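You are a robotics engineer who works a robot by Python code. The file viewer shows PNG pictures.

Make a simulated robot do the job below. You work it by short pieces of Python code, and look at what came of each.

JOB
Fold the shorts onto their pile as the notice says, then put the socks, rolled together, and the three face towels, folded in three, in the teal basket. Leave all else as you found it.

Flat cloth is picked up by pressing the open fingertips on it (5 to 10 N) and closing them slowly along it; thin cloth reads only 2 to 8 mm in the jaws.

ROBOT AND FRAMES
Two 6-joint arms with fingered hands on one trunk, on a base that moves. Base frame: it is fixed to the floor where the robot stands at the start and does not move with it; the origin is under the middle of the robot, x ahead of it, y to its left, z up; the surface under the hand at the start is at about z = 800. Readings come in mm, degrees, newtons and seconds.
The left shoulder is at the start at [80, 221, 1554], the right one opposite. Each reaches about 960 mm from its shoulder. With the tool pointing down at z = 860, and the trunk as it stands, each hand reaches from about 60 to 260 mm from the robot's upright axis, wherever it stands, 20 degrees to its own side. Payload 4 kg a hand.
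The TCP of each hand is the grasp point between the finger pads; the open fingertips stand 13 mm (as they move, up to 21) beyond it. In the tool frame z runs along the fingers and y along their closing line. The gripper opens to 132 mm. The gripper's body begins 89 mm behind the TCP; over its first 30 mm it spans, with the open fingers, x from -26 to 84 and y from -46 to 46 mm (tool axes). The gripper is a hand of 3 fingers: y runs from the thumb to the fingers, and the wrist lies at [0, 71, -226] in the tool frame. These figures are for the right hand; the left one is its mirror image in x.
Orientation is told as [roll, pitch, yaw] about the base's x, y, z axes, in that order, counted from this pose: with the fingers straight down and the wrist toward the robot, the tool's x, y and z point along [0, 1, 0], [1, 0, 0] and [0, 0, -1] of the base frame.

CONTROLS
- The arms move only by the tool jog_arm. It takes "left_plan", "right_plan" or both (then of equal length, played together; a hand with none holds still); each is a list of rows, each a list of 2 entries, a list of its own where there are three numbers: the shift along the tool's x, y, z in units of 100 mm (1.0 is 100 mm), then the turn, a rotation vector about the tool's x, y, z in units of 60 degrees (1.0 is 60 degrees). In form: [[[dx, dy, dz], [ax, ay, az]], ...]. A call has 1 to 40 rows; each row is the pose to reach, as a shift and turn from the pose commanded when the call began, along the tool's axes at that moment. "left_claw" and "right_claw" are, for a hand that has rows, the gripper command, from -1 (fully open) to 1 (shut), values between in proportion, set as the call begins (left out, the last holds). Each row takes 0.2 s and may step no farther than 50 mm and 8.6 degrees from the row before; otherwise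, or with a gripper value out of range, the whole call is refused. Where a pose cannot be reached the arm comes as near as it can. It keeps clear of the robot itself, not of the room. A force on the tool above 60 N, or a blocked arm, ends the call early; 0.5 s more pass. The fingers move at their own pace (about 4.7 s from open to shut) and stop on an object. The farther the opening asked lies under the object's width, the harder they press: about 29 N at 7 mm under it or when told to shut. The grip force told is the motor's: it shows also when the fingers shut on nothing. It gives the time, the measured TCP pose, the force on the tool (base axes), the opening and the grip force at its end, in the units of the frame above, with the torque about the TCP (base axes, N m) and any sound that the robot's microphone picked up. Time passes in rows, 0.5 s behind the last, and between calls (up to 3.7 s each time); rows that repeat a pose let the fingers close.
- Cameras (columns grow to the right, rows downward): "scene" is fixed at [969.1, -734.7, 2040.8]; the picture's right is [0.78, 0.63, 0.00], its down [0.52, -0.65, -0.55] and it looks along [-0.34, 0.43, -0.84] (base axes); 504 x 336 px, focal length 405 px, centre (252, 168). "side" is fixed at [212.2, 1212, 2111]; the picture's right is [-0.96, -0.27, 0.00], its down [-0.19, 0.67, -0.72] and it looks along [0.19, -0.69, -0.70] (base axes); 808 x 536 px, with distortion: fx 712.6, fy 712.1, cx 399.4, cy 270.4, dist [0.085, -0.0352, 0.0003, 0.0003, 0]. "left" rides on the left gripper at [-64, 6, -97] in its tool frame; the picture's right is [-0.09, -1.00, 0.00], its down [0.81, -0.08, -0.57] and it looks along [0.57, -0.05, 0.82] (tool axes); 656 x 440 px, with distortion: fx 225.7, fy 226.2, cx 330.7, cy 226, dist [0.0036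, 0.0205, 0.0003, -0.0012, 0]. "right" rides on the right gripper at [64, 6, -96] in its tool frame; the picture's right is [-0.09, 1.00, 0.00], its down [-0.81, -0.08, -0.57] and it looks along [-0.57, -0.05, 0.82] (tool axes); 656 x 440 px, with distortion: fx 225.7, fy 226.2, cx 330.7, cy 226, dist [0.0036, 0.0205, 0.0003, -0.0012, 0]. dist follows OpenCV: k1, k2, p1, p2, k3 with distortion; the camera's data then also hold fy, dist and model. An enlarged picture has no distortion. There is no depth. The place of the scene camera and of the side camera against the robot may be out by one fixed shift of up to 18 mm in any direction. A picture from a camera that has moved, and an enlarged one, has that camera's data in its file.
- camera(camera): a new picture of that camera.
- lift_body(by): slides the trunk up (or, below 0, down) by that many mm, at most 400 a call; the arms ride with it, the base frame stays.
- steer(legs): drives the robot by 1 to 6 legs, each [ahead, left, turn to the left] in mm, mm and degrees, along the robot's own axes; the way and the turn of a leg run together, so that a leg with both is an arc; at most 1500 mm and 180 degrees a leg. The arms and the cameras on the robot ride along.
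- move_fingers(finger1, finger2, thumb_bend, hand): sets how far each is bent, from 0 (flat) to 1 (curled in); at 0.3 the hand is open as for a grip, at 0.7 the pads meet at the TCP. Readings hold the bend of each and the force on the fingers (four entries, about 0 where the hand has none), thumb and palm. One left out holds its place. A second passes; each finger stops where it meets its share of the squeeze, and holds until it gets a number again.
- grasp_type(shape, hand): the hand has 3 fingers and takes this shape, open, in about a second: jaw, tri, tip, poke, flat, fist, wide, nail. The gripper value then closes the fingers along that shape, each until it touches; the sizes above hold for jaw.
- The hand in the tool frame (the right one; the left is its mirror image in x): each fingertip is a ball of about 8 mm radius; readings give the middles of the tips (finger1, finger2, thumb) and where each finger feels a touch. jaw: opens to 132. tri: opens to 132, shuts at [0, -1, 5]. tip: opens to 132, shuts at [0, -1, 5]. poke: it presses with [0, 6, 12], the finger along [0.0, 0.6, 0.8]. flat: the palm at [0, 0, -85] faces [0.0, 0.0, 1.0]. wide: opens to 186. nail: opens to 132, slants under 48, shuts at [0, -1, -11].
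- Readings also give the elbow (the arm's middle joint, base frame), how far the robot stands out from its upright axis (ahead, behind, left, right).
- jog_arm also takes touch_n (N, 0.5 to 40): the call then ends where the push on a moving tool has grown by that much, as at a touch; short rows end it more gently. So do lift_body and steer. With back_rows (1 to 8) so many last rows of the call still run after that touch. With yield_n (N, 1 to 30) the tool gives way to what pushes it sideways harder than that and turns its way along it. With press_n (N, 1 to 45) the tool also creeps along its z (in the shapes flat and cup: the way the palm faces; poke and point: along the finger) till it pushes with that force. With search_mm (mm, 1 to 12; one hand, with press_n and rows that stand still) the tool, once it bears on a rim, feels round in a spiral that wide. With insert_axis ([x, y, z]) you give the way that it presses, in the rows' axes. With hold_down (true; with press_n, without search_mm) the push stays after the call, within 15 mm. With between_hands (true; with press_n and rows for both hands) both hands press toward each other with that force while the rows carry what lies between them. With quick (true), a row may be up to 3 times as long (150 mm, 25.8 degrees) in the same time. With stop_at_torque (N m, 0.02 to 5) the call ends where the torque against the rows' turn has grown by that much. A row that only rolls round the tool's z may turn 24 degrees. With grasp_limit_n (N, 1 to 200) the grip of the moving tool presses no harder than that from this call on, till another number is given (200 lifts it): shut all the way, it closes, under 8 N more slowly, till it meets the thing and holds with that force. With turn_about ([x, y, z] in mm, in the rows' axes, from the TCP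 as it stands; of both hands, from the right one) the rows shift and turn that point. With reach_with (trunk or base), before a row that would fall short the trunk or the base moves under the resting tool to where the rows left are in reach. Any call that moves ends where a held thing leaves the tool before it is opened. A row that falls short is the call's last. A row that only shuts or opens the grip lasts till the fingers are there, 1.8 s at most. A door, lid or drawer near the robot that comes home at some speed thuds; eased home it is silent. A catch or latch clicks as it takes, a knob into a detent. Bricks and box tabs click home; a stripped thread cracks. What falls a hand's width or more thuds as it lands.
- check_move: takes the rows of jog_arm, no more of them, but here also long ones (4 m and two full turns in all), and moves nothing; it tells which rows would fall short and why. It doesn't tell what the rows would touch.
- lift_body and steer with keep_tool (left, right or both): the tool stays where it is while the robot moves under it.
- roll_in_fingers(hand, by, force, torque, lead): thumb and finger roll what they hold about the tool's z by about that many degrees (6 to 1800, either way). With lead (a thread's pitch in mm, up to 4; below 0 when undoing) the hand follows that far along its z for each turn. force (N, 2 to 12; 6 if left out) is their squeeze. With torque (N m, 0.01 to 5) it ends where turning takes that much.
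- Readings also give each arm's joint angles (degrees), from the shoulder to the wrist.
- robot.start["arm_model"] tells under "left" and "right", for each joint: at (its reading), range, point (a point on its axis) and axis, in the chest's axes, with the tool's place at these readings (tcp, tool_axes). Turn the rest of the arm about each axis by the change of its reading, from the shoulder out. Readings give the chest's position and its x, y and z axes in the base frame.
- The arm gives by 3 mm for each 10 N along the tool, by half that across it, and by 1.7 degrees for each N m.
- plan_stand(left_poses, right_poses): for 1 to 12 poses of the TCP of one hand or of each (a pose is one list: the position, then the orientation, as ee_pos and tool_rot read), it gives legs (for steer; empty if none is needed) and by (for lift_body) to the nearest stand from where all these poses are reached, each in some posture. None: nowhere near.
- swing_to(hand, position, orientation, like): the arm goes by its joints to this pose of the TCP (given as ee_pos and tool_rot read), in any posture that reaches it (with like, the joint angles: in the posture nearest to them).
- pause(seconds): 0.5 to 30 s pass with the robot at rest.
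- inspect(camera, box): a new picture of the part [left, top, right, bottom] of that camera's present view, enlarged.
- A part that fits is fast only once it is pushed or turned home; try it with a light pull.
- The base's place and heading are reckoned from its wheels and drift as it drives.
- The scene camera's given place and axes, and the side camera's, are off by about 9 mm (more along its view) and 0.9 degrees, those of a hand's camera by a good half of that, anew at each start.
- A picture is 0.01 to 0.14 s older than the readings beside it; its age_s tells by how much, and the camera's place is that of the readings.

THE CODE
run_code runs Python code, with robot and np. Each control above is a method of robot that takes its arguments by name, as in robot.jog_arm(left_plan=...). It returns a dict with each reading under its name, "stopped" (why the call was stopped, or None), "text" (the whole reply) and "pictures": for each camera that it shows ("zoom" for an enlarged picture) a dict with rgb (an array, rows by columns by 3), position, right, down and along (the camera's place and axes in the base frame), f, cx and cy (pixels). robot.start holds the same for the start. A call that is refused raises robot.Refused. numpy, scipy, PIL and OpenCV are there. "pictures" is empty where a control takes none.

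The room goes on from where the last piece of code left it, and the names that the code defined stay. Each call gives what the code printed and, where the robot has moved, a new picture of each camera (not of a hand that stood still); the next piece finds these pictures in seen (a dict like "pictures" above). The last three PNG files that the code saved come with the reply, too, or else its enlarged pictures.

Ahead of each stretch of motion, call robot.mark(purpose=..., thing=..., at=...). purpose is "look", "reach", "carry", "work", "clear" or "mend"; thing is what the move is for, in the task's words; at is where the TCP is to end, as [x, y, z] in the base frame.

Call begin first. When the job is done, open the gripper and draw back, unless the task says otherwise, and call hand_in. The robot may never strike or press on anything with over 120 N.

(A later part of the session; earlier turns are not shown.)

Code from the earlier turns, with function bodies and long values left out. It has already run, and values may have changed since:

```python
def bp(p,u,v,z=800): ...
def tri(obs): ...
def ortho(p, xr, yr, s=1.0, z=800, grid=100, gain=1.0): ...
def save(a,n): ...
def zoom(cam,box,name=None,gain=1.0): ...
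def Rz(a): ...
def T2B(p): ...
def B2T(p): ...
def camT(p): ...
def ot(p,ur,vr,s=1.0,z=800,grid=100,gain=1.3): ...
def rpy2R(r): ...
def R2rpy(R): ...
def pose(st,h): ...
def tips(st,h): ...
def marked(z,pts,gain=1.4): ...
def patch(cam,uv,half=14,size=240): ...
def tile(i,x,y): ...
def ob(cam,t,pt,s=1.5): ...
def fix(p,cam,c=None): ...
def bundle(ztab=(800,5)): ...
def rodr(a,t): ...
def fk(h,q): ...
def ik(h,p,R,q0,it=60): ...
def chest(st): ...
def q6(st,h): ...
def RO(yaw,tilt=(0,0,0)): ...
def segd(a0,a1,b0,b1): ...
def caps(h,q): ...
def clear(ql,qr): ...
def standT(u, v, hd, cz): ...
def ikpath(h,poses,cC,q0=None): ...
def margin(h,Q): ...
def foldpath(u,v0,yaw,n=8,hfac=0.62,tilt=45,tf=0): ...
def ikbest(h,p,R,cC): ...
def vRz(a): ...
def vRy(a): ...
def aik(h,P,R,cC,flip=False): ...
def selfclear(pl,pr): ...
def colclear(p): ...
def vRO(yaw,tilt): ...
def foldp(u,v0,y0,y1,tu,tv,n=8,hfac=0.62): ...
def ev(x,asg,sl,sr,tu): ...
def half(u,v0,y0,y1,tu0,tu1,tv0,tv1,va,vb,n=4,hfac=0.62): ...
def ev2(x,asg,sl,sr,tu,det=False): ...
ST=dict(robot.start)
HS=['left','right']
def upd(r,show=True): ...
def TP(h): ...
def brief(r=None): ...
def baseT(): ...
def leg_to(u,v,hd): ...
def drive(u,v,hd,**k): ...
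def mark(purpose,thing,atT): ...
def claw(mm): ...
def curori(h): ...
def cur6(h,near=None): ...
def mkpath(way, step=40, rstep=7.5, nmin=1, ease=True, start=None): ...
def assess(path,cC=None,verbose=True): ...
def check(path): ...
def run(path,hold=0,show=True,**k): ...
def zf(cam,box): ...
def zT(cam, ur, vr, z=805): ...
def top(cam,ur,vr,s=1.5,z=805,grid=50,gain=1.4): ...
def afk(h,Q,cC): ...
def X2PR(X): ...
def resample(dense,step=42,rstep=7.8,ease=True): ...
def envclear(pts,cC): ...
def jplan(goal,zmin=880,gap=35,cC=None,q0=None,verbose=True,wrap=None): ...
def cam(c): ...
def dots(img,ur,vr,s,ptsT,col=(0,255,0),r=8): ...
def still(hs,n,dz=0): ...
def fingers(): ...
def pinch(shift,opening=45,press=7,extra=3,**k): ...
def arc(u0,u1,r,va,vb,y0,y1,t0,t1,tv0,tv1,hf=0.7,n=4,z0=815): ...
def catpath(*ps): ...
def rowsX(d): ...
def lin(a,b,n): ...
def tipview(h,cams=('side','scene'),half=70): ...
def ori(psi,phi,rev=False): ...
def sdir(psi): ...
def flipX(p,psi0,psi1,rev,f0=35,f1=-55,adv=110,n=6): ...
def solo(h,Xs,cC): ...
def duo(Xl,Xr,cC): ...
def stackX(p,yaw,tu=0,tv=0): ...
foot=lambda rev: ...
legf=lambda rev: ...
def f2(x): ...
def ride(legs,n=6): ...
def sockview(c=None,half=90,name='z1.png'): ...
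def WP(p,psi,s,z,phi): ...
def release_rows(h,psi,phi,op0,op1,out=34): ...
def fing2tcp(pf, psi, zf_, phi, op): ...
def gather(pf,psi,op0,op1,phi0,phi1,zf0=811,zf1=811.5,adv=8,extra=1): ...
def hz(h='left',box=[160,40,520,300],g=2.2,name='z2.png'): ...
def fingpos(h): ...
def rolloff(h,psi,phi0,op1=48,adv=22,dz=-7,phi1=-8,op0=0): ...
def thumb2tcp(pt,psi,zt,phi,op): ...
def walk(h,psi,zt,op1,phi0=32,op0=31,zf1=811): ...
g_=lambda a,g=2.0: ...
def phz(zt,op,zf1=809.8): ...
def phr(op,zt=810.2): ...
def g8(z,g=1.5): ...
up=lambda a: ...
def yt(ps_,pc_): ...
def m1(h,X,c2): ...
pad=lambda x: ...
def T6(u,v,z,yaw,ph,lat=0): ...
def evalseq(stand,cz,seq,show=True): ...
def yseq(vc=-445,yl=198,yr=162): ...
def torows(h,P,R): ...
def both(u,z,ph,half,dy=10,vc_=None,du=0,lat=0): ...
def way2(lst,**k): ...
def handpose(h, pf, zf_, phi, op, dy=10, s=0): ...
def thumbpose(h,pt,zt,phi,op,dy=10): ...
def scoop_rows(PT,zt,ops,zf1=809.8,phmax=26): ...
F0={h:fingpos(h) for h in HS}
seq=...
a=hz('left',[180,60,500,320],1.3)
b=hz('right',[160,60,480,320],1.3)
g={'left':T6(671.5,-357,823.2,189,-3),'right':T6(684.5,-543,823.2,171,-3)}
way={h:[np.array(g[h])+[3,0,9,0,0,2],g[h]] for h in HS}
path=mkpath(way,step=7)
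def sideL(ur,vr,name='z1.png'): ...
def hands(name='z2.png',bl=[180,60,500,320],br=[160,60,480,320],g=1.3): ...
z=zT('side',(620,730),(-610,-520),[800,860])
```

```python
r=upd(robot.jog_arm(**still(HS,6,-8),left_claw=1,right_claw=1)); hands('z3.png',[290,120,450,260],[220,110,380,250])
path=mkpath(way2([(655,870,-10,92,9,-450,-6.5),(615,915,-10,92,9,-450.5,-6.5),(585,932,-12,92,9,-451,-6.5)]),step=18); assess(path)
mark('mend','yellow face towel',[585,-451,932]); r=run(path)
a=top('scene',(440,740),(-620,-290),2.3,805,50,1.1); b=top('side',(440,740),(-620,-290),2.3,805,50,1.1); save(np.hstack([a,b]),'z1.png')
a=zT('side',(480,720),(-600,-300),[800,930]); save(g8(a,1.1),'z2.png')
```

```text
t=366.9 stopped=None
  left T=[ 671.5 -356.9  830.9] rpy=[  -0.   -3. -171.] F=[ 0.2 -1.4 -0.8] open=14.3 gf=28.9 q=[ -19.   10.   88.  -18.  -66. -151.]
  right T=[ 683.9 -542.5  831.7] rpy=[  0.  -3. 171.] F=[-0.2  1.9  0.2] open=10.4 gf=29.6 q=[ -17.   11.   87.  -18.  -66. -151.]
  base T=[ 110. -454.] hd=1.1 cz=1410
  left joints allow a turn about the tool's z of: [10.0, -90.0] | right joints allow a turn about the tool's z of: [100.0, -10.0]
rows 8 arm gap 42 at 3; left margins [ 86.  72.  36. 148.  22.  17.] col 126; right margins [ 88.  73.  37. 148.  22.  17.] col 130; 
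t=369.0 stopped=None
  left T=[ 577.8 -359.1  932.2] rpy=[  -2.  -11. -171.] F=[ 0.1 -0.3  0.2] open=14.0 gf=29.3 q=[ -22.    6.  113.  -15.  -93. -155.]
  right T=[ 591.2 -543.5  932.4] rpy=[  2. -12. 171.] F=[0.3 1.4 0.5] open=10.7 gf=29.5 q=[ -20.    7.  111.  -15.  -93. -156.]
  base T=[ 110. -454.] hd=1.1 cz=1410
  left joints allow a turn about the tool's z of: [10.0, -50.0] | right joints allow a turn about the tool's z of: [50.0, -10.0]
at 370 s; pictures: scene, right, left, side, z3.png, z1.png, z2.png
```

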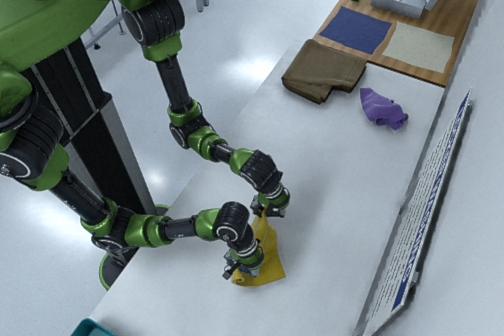

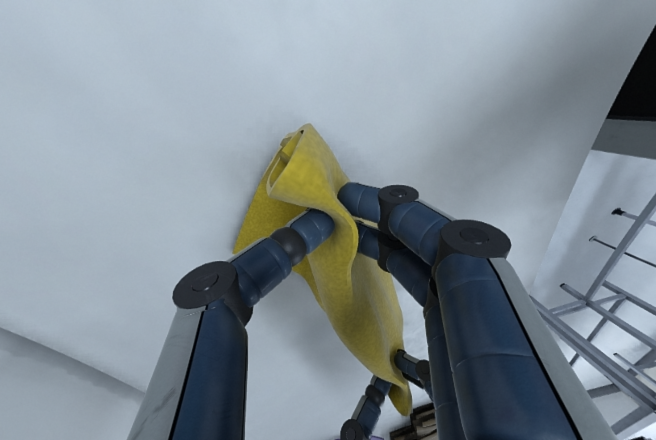

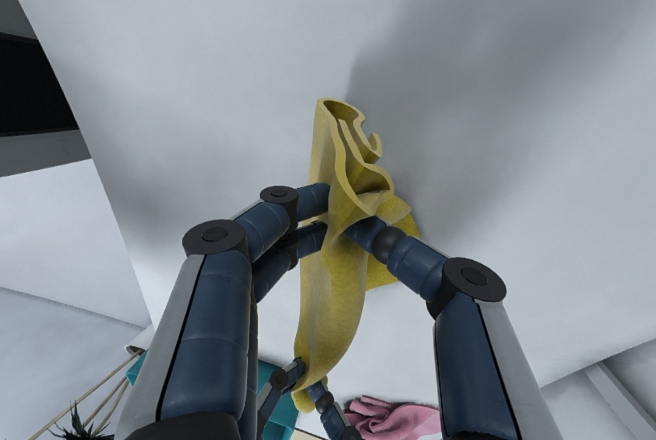

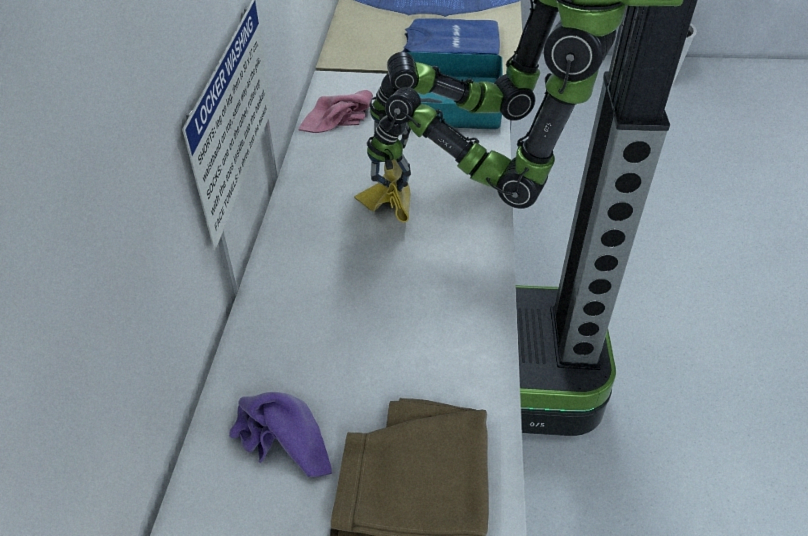

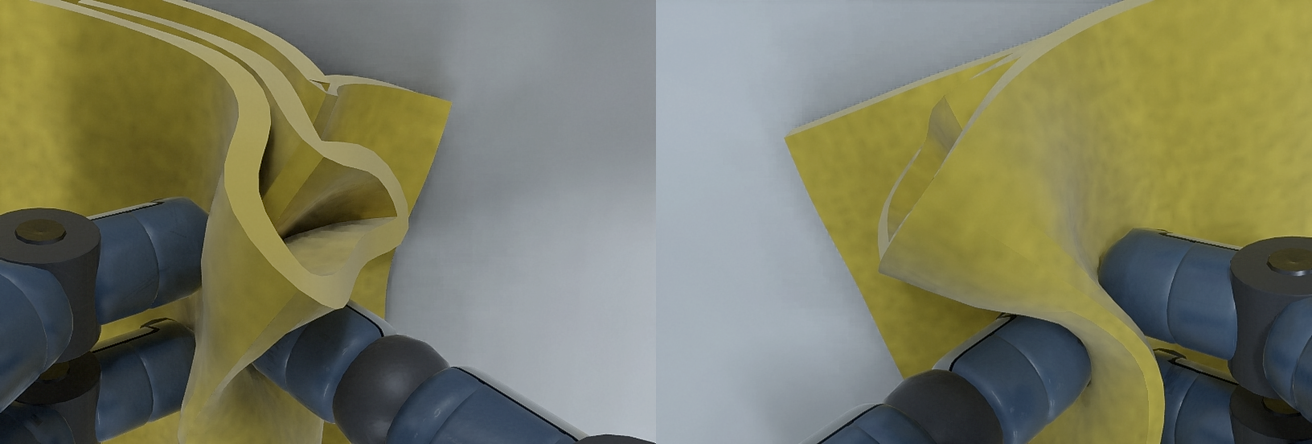

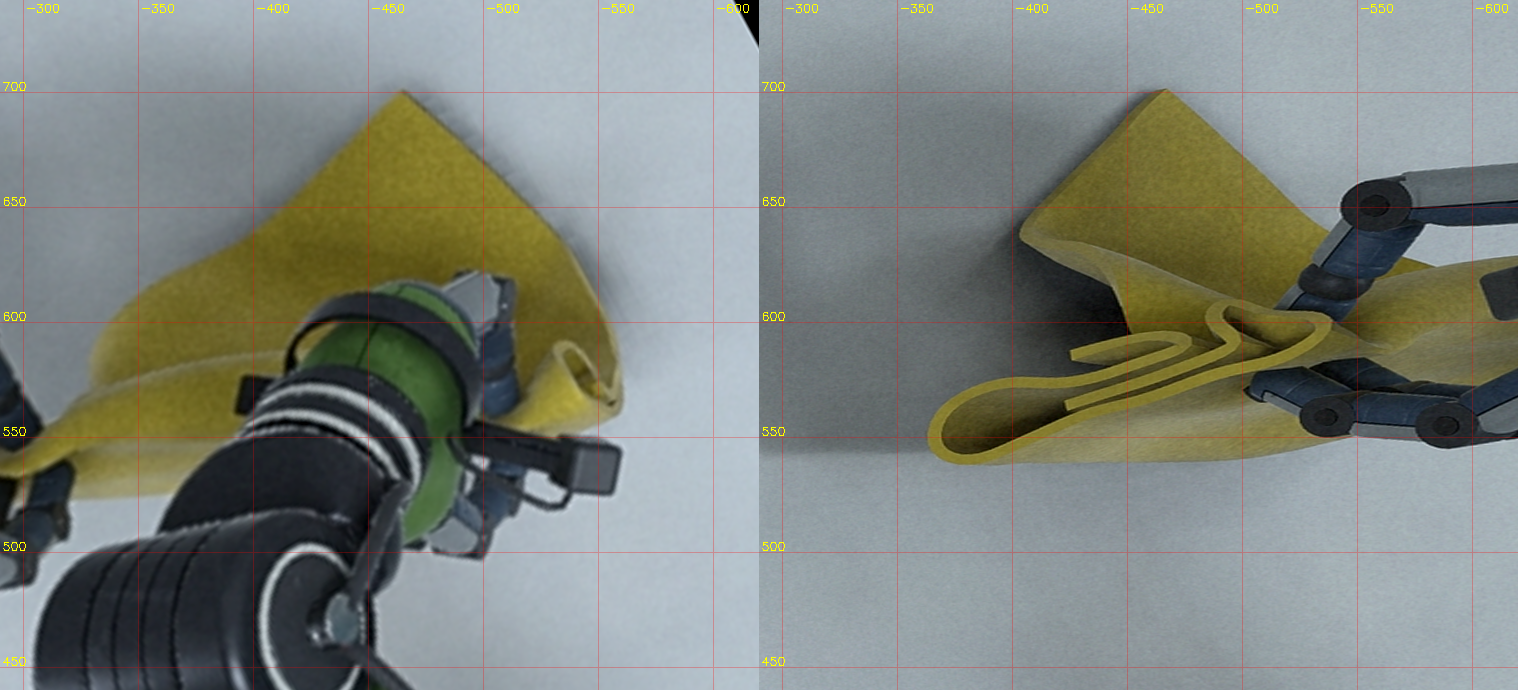

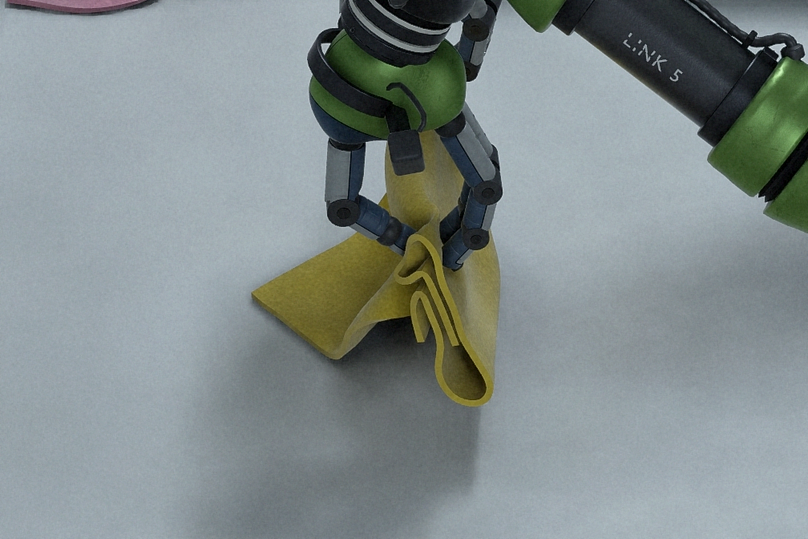

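```python
way={'left':[T6(625,-358,895,189,-14),T6(660,-362,836,189,-14)],'right':[T6(600,-535,925,171,-10),T6(605,-522,905,171,-8)]}
path=mkpath(way,step=18); D=assess(path); print(np.linalg.norm(path['left'][0]-path['right'][0],axis=1).round(0)); r=check(path)
if 'every row' in r['text'] and selfclear(D['left'][2],D['right'][2]).min()>10:
    mark('mend','yellow face towel',[660,-362,836]); r=run(path)
    r=upd(robot.jog_arm(**still(['left'],5),left_claw=claw(42)),False)
    path=mkpath({'left':[T6(664,-345,875,189,-8),T6(670,-300,915,190,0)]},step=22); assess(path); r=run(path)
    a=top('scene',(440,760),(-620,-290),2.3,805,50,1.1); b=top('side',(440,760),(-620,-290),2.3,805,50,1.1); save(np.hstack([a,b]),'z1.png')
    a=zT('side',(480,740),(-600,-300),[800,930]); save(g8(a,1.1),'z2.png')
```

```text
rows 8 arm gap 41 at 1; left margins [ 86.  74.  38. 149.  23.  16.] col 130; right margins [ 85.  73.  37. 147.  23.  17.] col 126; 
[184. 182. 181. 181. 181. 182. 182. 183.]
every row is in reach
left fingertips at the last pose, as now bent (base frame): [[697.0, -233.0, 835.0], [706.0, -255.0, 835.0], [721.0, -237.0, 833.0]]
right fingertips at the last pose, as now bent (base frame): [[678.0, -420.0, 903.0], [676.0, -396.0, 902.0], [695.0, -408.0, 902.0]]
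t=372.2 stopped=None
  left T=[ 660.3 -361.9  835.8] rpy=[  -2.  -14. -171.] F=[-0.9 -1.   1.4] open=14.0 gf=28.8 q=[ -18.   16.   83.  -13.  -76. -154.]
  right T=[ 606.1 -521.9  904.6] rpy=[  1.  -8. 171.] F=[0.3 1.5 0.1] open=10.4 gf=29.1 q=[ -22.    6.  107.  -18.  -86. -151.]
  base T=[ 110. -454.] hd=1.1 cz=1410
  left joints allow a turn about the tool's z of: [10.0, -90.0] | right joints allow a turn about the tool's z of: [60.0, -20.0]
rows 5 arm gap 47 at 1; left margins [ 89.  75.  43. 150.  39.  12.] col 139; 
t=375.5 stopped=None
  left T=[ 670.5 -299.7  915.2] rpy=[   0.   -0. -170.] F=[ 0.1 -0.6 -0.5] open=42.4 gf=0.1 q=[ -12.    8.  105.  -14.  -75. -160.]
  right T=[ 605.9 -521.9  904.9] rpy=[  1.  -8. 171.] F=[-0.2  0.5  1.1] open=10.4 gf=29.2 q=[ -22.    6.  107.  -18.  -86. -151.]
  base T=[ 110. -454.] hd=1.1 cz=1410
  left joints allow a turn about the tool's z of: [10.0, -80.0]
at 376 s; pictures: scene, right, left, side, z1.png, z2.png
```

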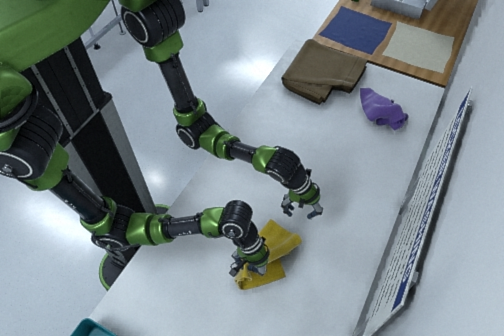

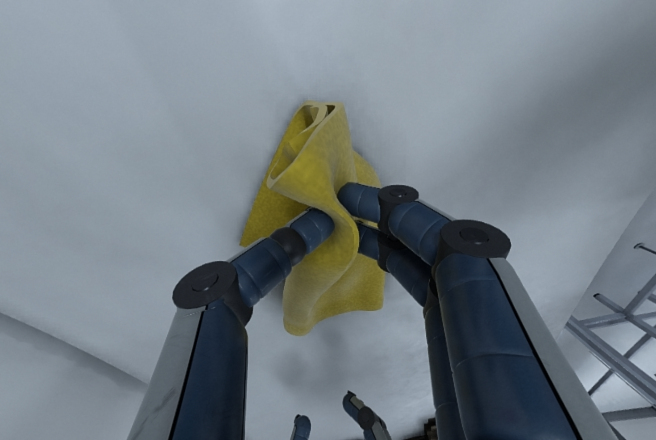

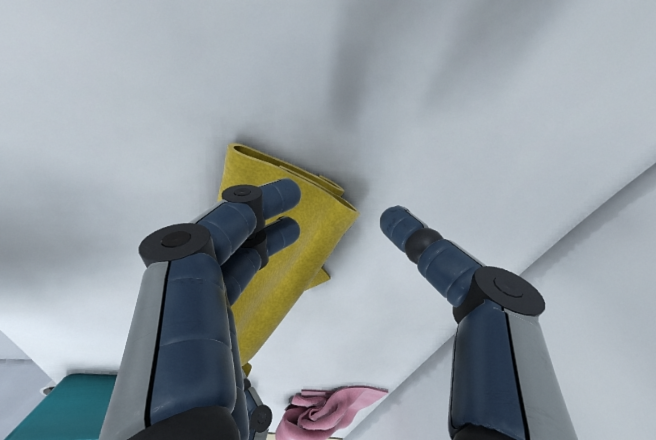

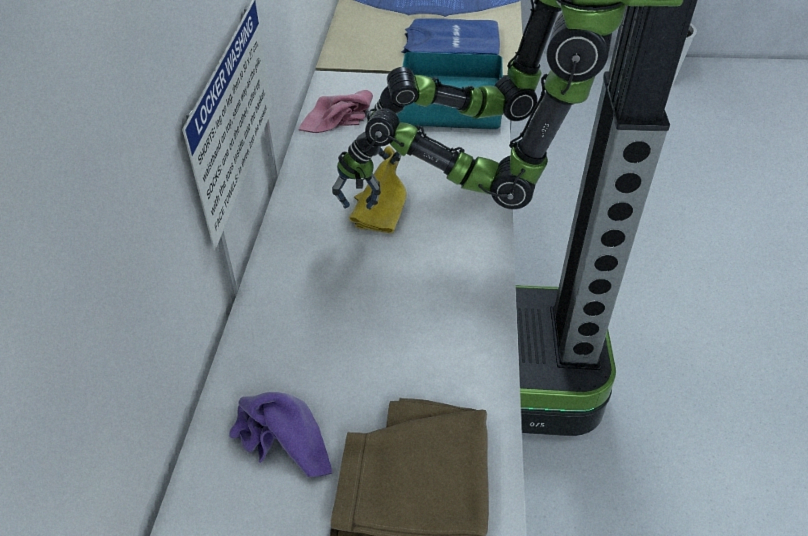

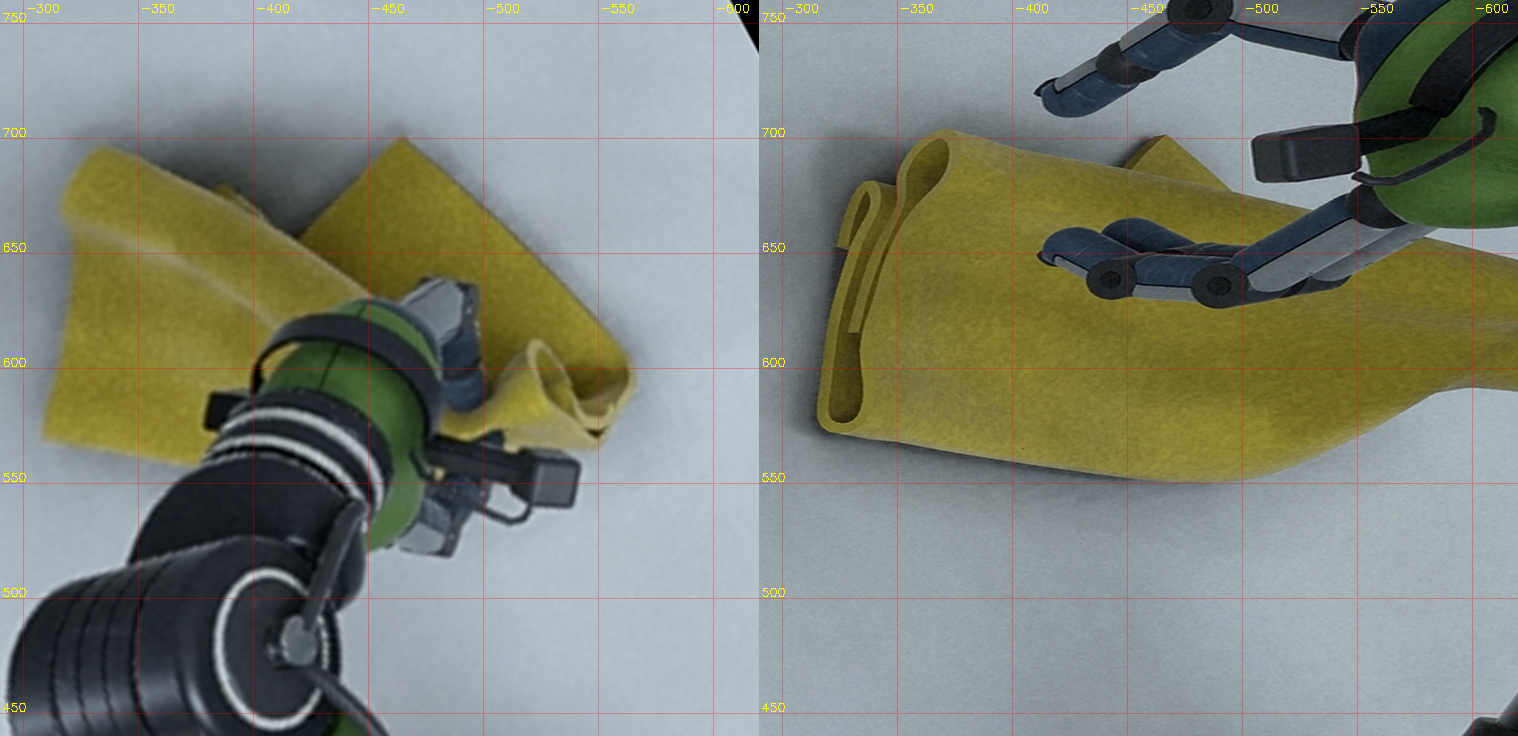

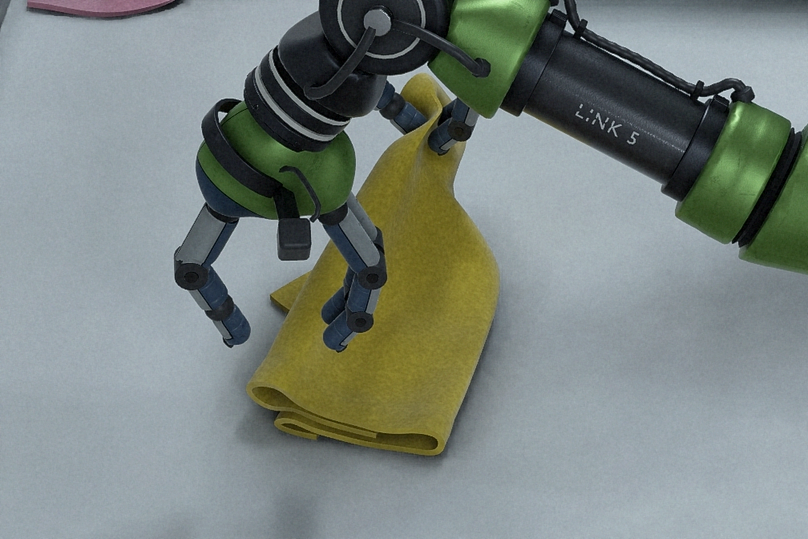

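```python
h='right'
path=mkpath({h:[T6(575,-530,880,171,0),T6(548,-535,842,171,8)]},step=18); assess(path)
mark('mend','yellow face towel',[548,-535,842]); r=run(path,show=False)
r=upd(robot.jog_arm(**still([h],4),right_claw=claw(42)),False)
path=mkpath({h:[T6(548,-535,885,171,5),T6(620,-500,895,171,0),T6(684,-466,862,172,-3)],'left':[T6(670,-285,920,190,2),T6(665,-255,925,191,5),T6(660,-230,930,192,8)]},step=24); assess(path); r=check(path)
if 'every row' in r['text']:
    r=run(path)
    a=top('scene',(440,760),(-620,-290),2.3,805,50,1.1); p=TP(h); ur,vr=(p[0]-90,p[0]+60),(p[1]-80,p[1]+80); b=ot(zT(h,ur,vr,805),ur,vr,4.9,806,20,1.3)
    save(np.hstack([a[:730],b[:730]]),'z1.png'); fingers()
```

```text
rows 5 arm gap 90 at 0; right margins [ 78.  53.  34. 133.  33.  22.] col 83; 
rows 11 arm gap 99 at 7; right margins [ 78.  54.  29. 135.  39.  26.] col 84; left margins [ 96.  68.  35. 150.  41.   7.] col 121; 
every row is in reach
left fingertips at the last pose, as now bent (base frame): [[659.0, -110.0, 921.0], [667.0, -133.0, 921.0], [717.0, -99.0, 930.0]]
right fingertips at the last pose, as now bent (base frame): [[727.0, -352.0, 858.0], [726.0, -328.0, 858.0], [786.0, -338.0, 856.0]]
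t=381.6 stopped=None
  left T=[ 659.6 -229.3  929.6] rpy=[   2.    8. -168.] F=[-0.2 -0.3 -0.8] open=42.4 gf=0.0 q=[  -3.    1.  114.  -10.  -68. -166.]
  right T=[ 685. -466.  862.] rpy=[  0.  -3. 172.] F=[-0.5  0.8  1. ] open=43.7 gf=0.0 q=[ -26.   16.   86.  -21.  -71. -144.]
  base T=[ 110. -454.] hd=1.1 cz=1410
  left joints allow a turn about the tool's z of: [0.0, -90.0] | right joints allow a turn about the tool's z of: [90.0, -20.0]
left tips [[630.0, -224.0, 920.0], [634.0, -248.0, 921.0], [690.0, -224.0, 930.0]] ff [0.0, 0.0, 0.0, 0.0, 0.0, 0.0]
right tips [[655.0, -474.0, 858.0], [658.0, -450.0, 859.0], [715.0, -471.0, 856.0]] ff [0.0, 0.0, 0.0, 0.1, 0.0, 0.0]
at 382 s; pictures: scene, right, left, side, z1.png
```

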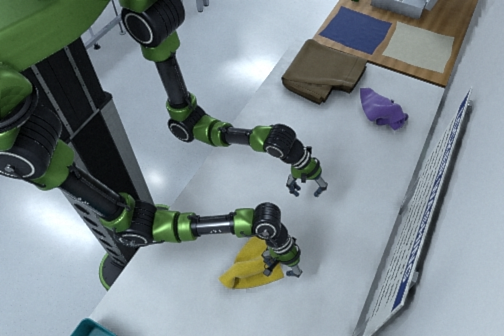

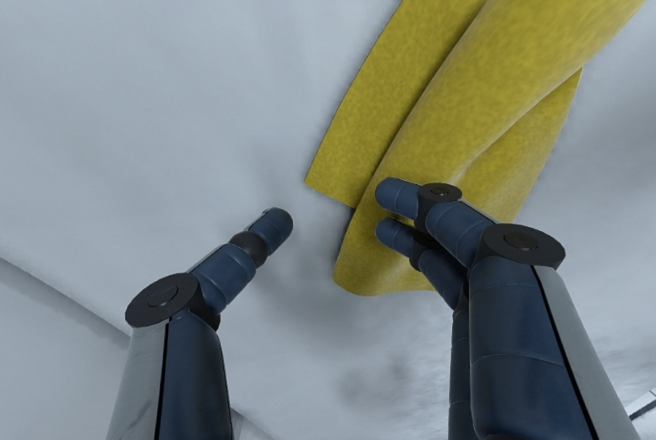

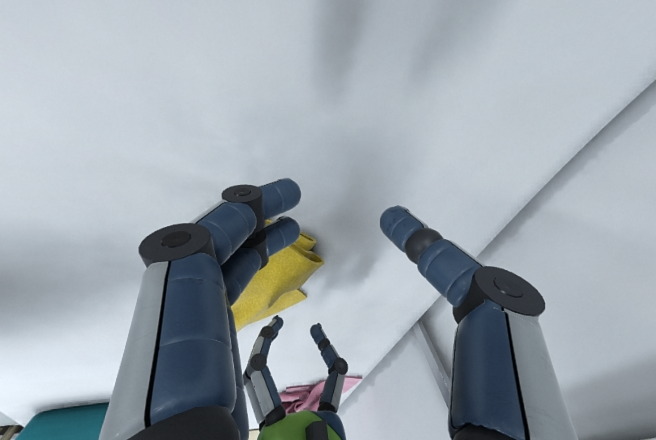

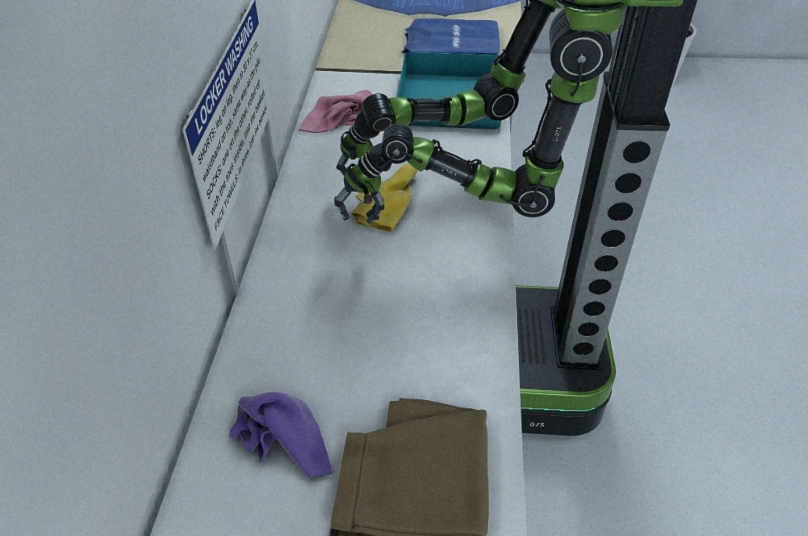

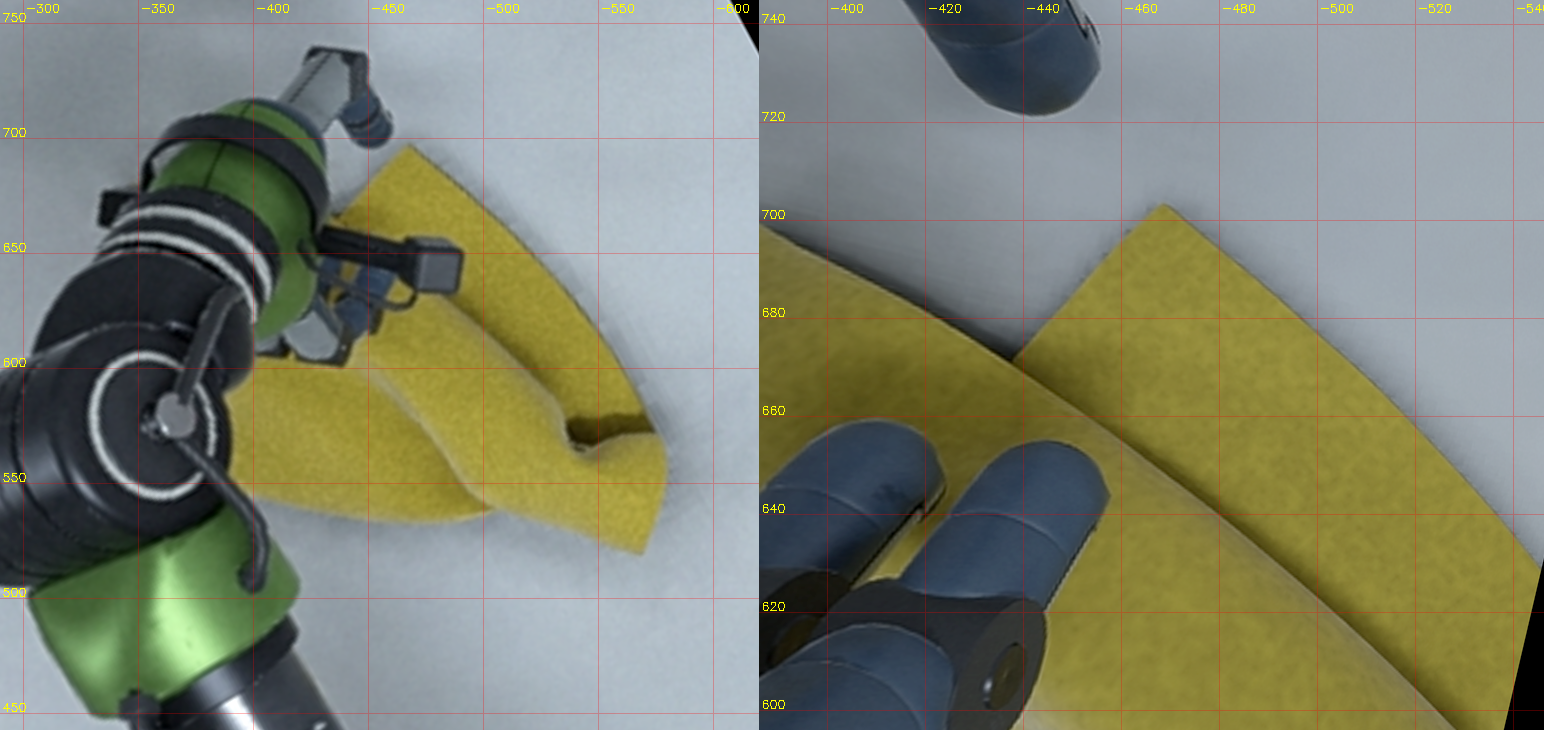

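```python
path=mkpath({h:[T6(694,-474,845,182,-4),T6(693,-475,826,187,-4)]},step=14); assess(path)
mark('mend','yellow face towel',[680,-477,816]); r=run(path,show=False,right_claw=claw(40))
r=upd(robot.jog_arm(**still([h],5,7),press_n=6),False); fingers()
r=pinch({h:-18*sdir(7)},40,press=6,extra=2); hz(h,[200,80,440,300],1.3)
```

```text
rows 3 arm gap 129 at 0; right margins [ 84.  82.  59. 148.  49.  10.] col 154; 
left tips [[630.0, -224.0, 920.0], [634.0, -248.0, 921.0], [690.0, -224.0, 930.0]] ff [0.1, 0.0, 0.0, 0.1, 0.0, 0.0]
right tips [[666.0, -490.0, 812.0], [663.0, -466.0, 813.0], [720.0, -471.0, 810.0]] ff [0.0, 0.0, 0.0, 0.0, 2.9, 0.0]
t=386.7 stopped=None
  left T=[ 660.  -229.3  929.5] rpy=[   2.    8. -168.] F=[-0.6  0.  -0.9] open=42.4 gf=0.0 q=[  -3.    1.  114.  -10.  -68. -166.]
  right T=[ 674.4 -476.8  815.7] rpy=[  -0.   -4. -173.] F=[-0.6  0.7  2.5] open=0.0 gf=29.4 q=[ -23.   13.   82.  -11.  -61. -161.]
  base T=[ 110. -454.] hd=1.1 cz=1410
  right joints allow a turn about the tool's z of: [120.0, 0.0]
left tips [[630.0, -223.0, 920.0], [634.0, -248.0, 920.0], [690.0, -224.0, 930.0]] ff [0.0, 0.0, 0.0, 0.0, 0.0, 0.0]
right tips [[676.0, -489.0, 811.0], [673.0, -464.0, 813.0], [672.0, -477.0, 815.0]] ff [0.0, 0.0, 0.0, 0.0, 0.0, 0.0]
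at 387 s; pictures: scene, right, side, z2.png
```

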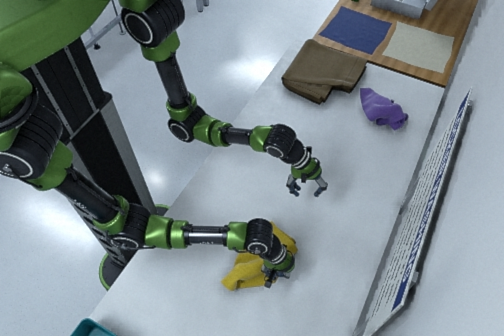

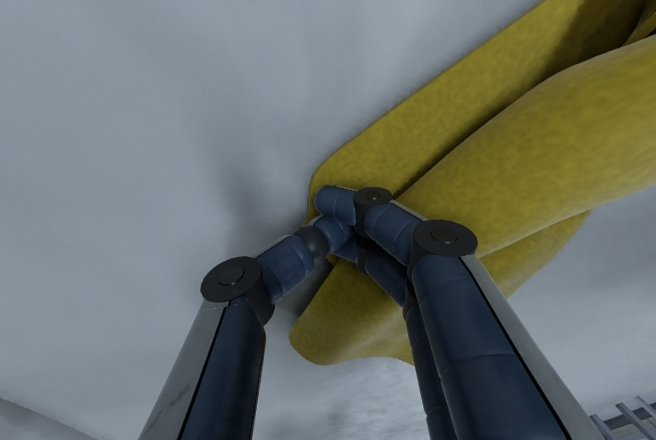

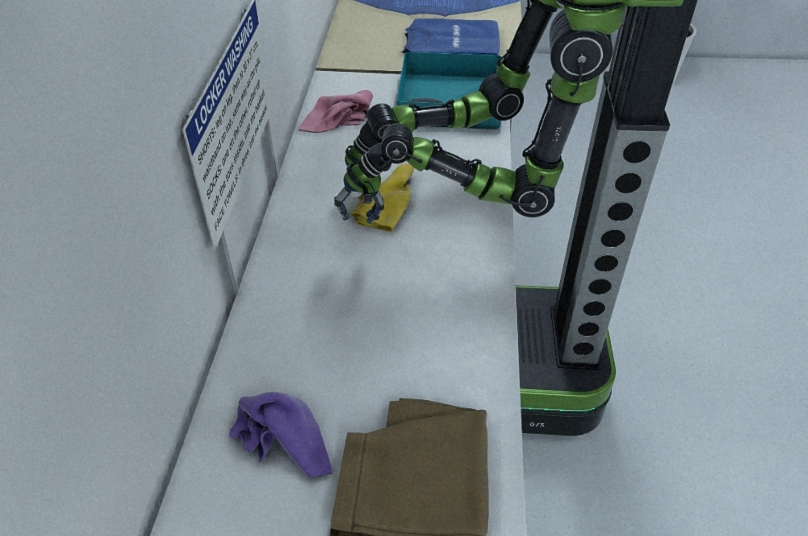

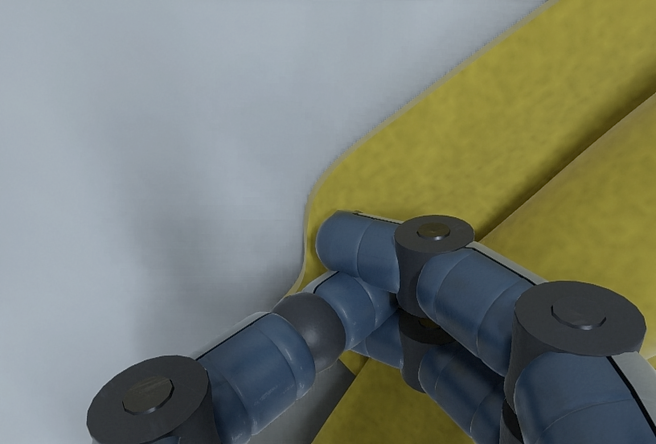

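```python
hz(h,[270,160,410,280],2.0,'z1.png'); z=zT('scene',(640,730),(-520,-430),[800,840]); save(marked(z,tips(ST,h),1.4),'z2.png'); z=zT('left',(630,730),(-520,-420),[800,850]); save(marked(z,tips(ST,h),1.5),'z3.png'); print(ST['right_finger bends'] if 'right_finger bends' in ST else [k for k in ST if k.startswith('right')])
```

```text
['right_ee_pos', 'right_tool_rot', 'right_force', 'right_ft_torque', 'right_opening', 'right_grasp_force', 'right_shape', 'right_bend', 'right_finger forces', 'right_fingertips', 'right_joint angles', 'right_elbow', "right joints allow a turn about the tool's z of", 'right_mean force', 'right_touch']
at 387 s; pictures: z1.png, z2.png, z3.png
```

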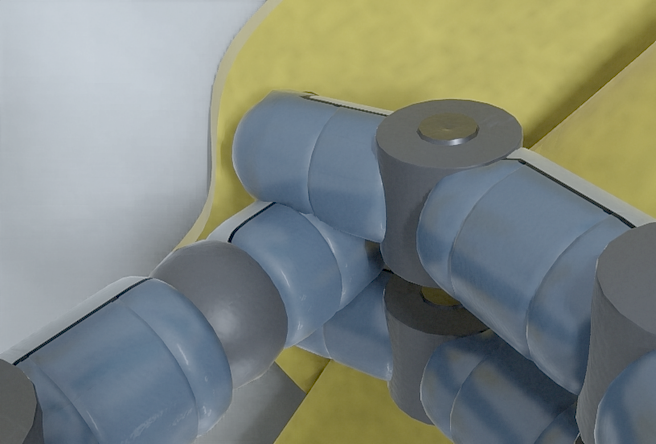

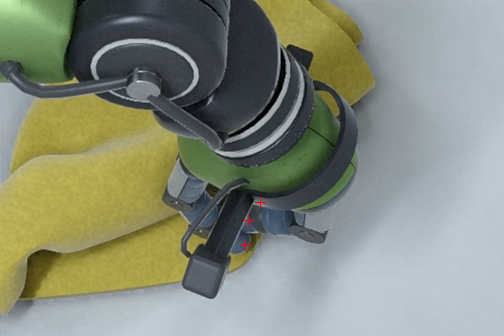

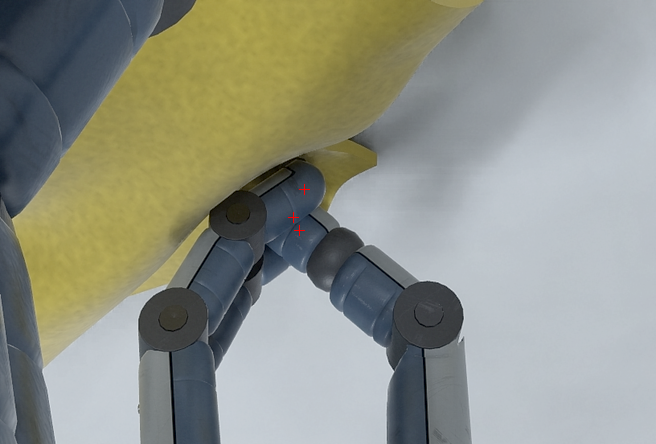

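```python
t0=np.array([690.,-474.]); DYr=-7
X=[thumbpose(h,t0-np.array([max(0,14-5*i),0]),817.5,0,o,DYr) for i,o in enumerate([2,6,11,16.5,22,27.5,33,38.5,44,44])]
path=rowsX({h:np.array(X)}); assess(path)
mark('mend','yellow face towel',[662,-478,816]); r=run(path,right_claw=claw(44)); fingers()
p=TP(h); ur,vr=(p[0]-70,p[0]+70),(p[1]-70,p[1]+70); z=zT(h,ur,vr,805); save(np.hstack([ot(z,ur,vr,4.5,806,20,1.6),ot(zT('left',ur,vr,805),ur,vr,4.5,806,20,1.6)]),'z1.png'); hz(h,[200,80,480,300],1.6)
```

```text
rows 10 arm gap 141 at 0; right margins [ 83.  75.  60. 151.  57.  12.] col 132; 
t=389.1 stopped=None
  left T=[ 659.7 -229.4  929.7] rpy=[   2.    8. -168.] F=[-0.3 -0.  -0.9] open=42.4 gf=0.0 q=[  -3.    1.  114.  -10.  -68. -166.]
  right T=[ 659.4 -477.8  820. ] rpy=[  -0.    0. -173.] F=[0.8 0.9 0.1] open=43.7 gf=0.1 q=[ -24.    8.   88.  -13.  -59. -159.]
  base T=[ 110. -454.] hd=1.1 cz=1410
  right joints allow a turn about the tool's z of: [110.0, -10.0]
left tips [[630.0, -224.0, 920.0], [634.0, -248.0, 921.0], [690.0, -224.0, 930.0]] ff [0.0, 0.0, 0.1, 0.1, 0.0, 0.1]
right tips [[631.0, -493.0, 815.0], [629.0, -470.0, 815.0], [691.0, -475.0, 816.0]] ff [0.0, 0.0, 0.1, 0.0, 0.1, 0.0]
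at 389 s; pictures: scene, right, side, z1.png, z2.png
```

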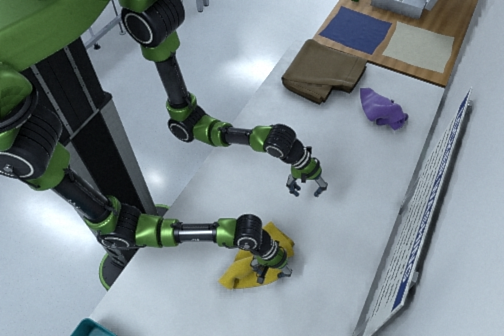

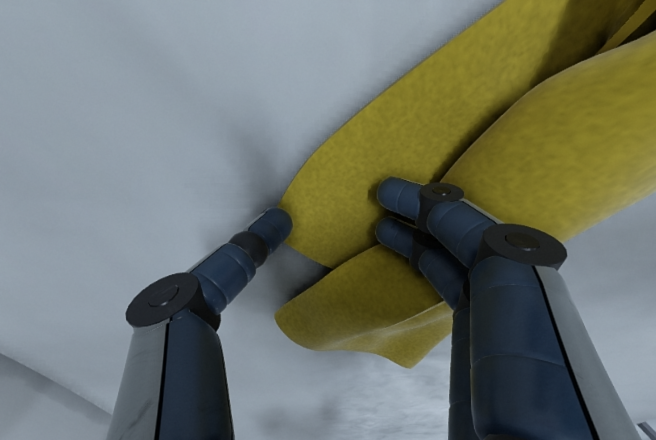

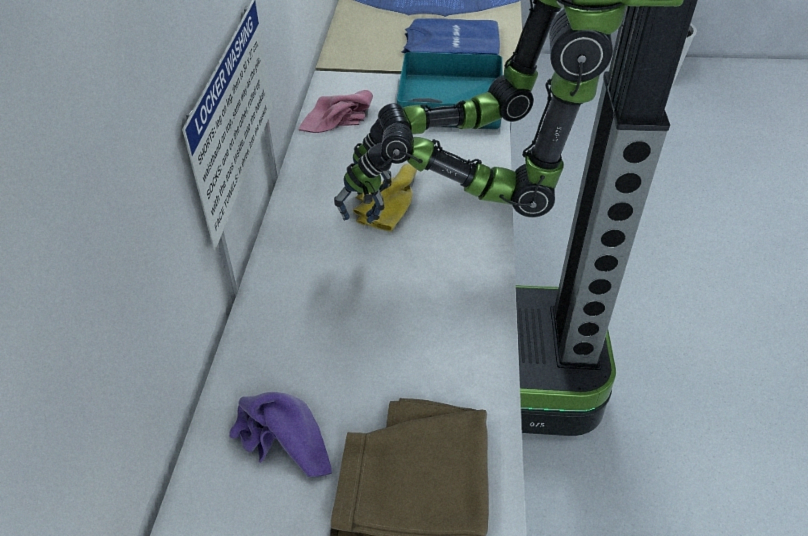

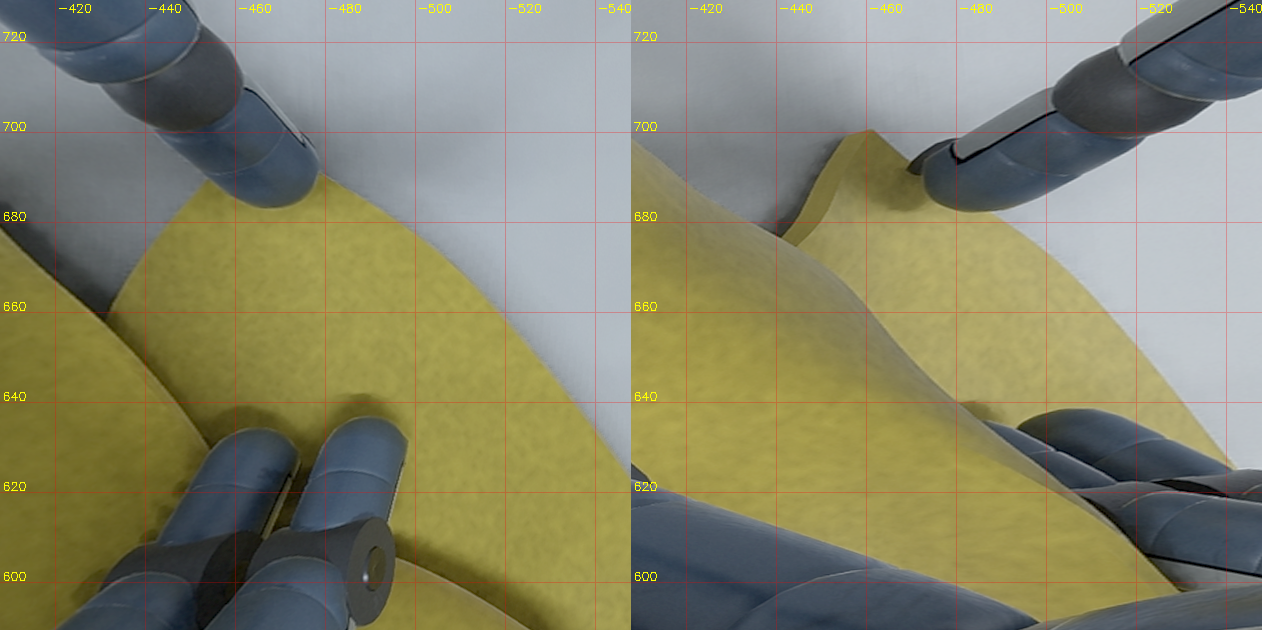

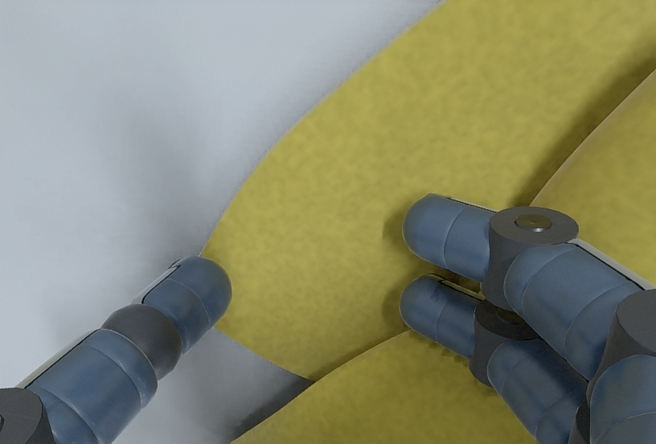

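```python
c=cur6(h,187); g=c.copy(); g[0]-=4; g[1]+=7; g[3]=189
r=run(mkpath({h:[g]},step=8),show=False)
r=upd(robot.jog_arm(**still([h],4,3),press_n=7),False); fingers()
r=pinch({h:(0,0)},44,press=7,extra=2); hz(h,[200,80,440,300],1.3)
```

```text
left tips [[630.0, -224.0, 920.0], [634.0, -248.0, 920.0], [690.0, -224.0, 930.0]] ff [0.0, 0.1, 0.1, 0.0, 0.0, 0.1]
right tips [[628.0, -487.0, 811.0], [625.0, -464.0, 811.0], [687.0, -467.0, 812.0]] ff [0.0, 0.0, 0.0, 0.0, 0.1, 0.1]
t=395.7 stopped=None
  left T=[ 659.5 -229.4  929.8] rpy=[   2.    8. -168.] F=[-0.2  0.1 -0.8] open=42.4 gf=0.0 q=[  -3.    1.  114.  -10.  -68. -166.]
  right T=[ 655.6 -471.1  816.1] rpy=[  -0.   -0. -171.] F=[-1.3 -0.3  7.1] open=2.6 gf=29.0 q=[ -25.    8.   88.  -12.  -58. -160.]
  base T=[ 110. -454.] hd=1.1 cz=1410
  right joints allow a turn about the tool's z of: [110.0, 0.0]
left tips [[630.0, -224.0, 920.0], [633.0, -248.0, 921.0], [689.0, -224.0, 930.0]] ff [0.0, 0.0, 0.0, 0.1, 0.0, 0.0]
right tips [[647.0, -485.0, 811.0], [641.0, -461.0, 812.0], [662.0, -470.0, 812.0]] ff [0.0, 0.0, 0.1, 0.0, 0.0, 0.1]
at 396 s; pictures: scene, right, side, z2.png
```

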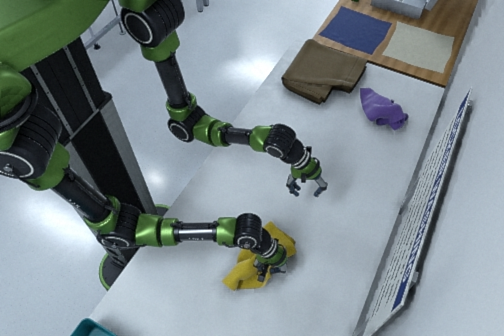

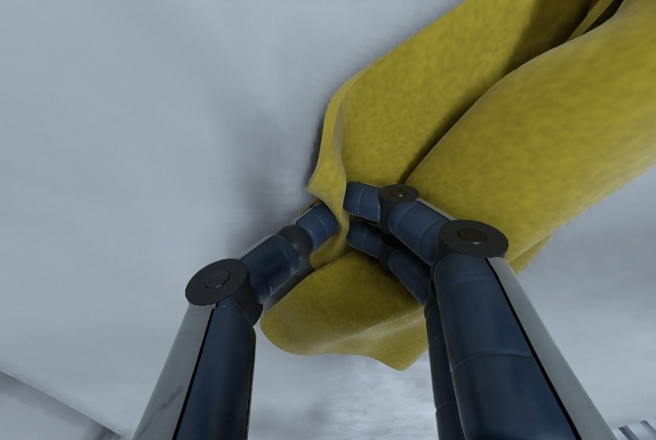

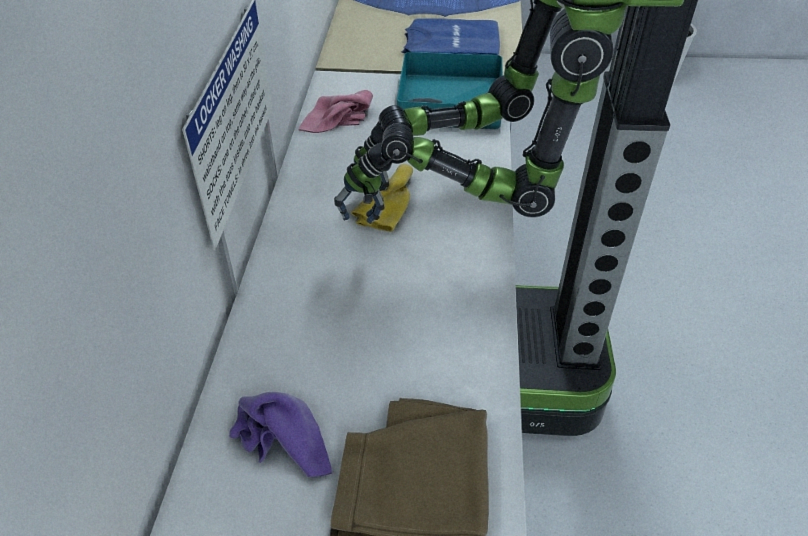

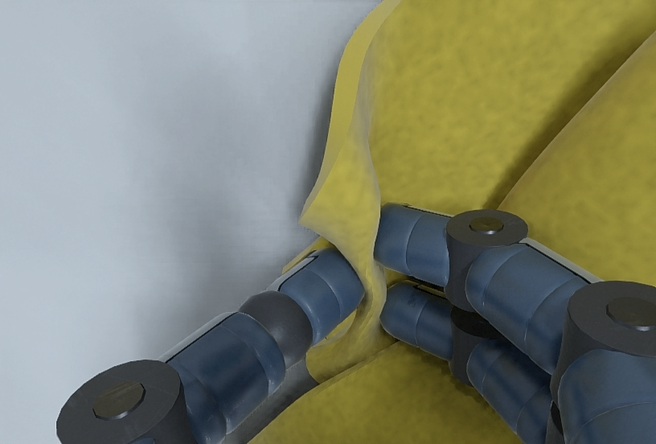

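```python
way={h:[T6(665,-480,920,182,8),T6(690,-510,1090,172,25),T6(720,-530,1255,165,42)]}
path=mkpath(way,step=36); D=assess(path); print(D['right'][1].min(1).round(0)); r=check(path)
if 'every row' in r['text']:
    mark('mend','yellow face towel',way[h][-1][:3]); r=run(path,hold=3)
    a=zT('side',(640,820),(-640,-420),[800,1280]); b=zT('scene',(640,820),(-640,-420),[800,1280]); save(np.hstack([g8(a,1.2),up(g8(b,1.2))]),'z1.png')
```

```text
rows 13 arm gap 120 at 3; right margins [ 81.  74.  16. 128.  37.  13.] col 127; 
[13. 15. 16. 17. 18. 19. 19. 19. 18. 18. 18. 17. 16.]
every row is in reach
right fingertips at the last pose, as now bent (base frame): [[796.0, -406.0, 1239.0], [795.0, -383.0, 1241.0], [809.0, -397.0, 1253.0]]
t=399.1 stopped=None
  left T=[ 659.7 -229.3  929.7] rpy=[   2.    8. -168.] F=[-0.5 -0.2 -0.7] open=42.4 gf=0.0 q=[  -3.    1.  114.  -10.  -68. -166.]
  right T=[ 719.2 -530.4 1252. ] rpy=[-13.  40. 160.] F=[-0.7 -0.9 -1.8] open=2.9 gf=29.1 q=[ -26.   23.  132.  -36.  -79. -155.]
  base T=[ 110. -454.] hd=1.1 cz=1410
  right joints allow a turn about the tool's z of: [70.0, -10.0]
at 400 s; pictures: scene, right, side, z1.png
```

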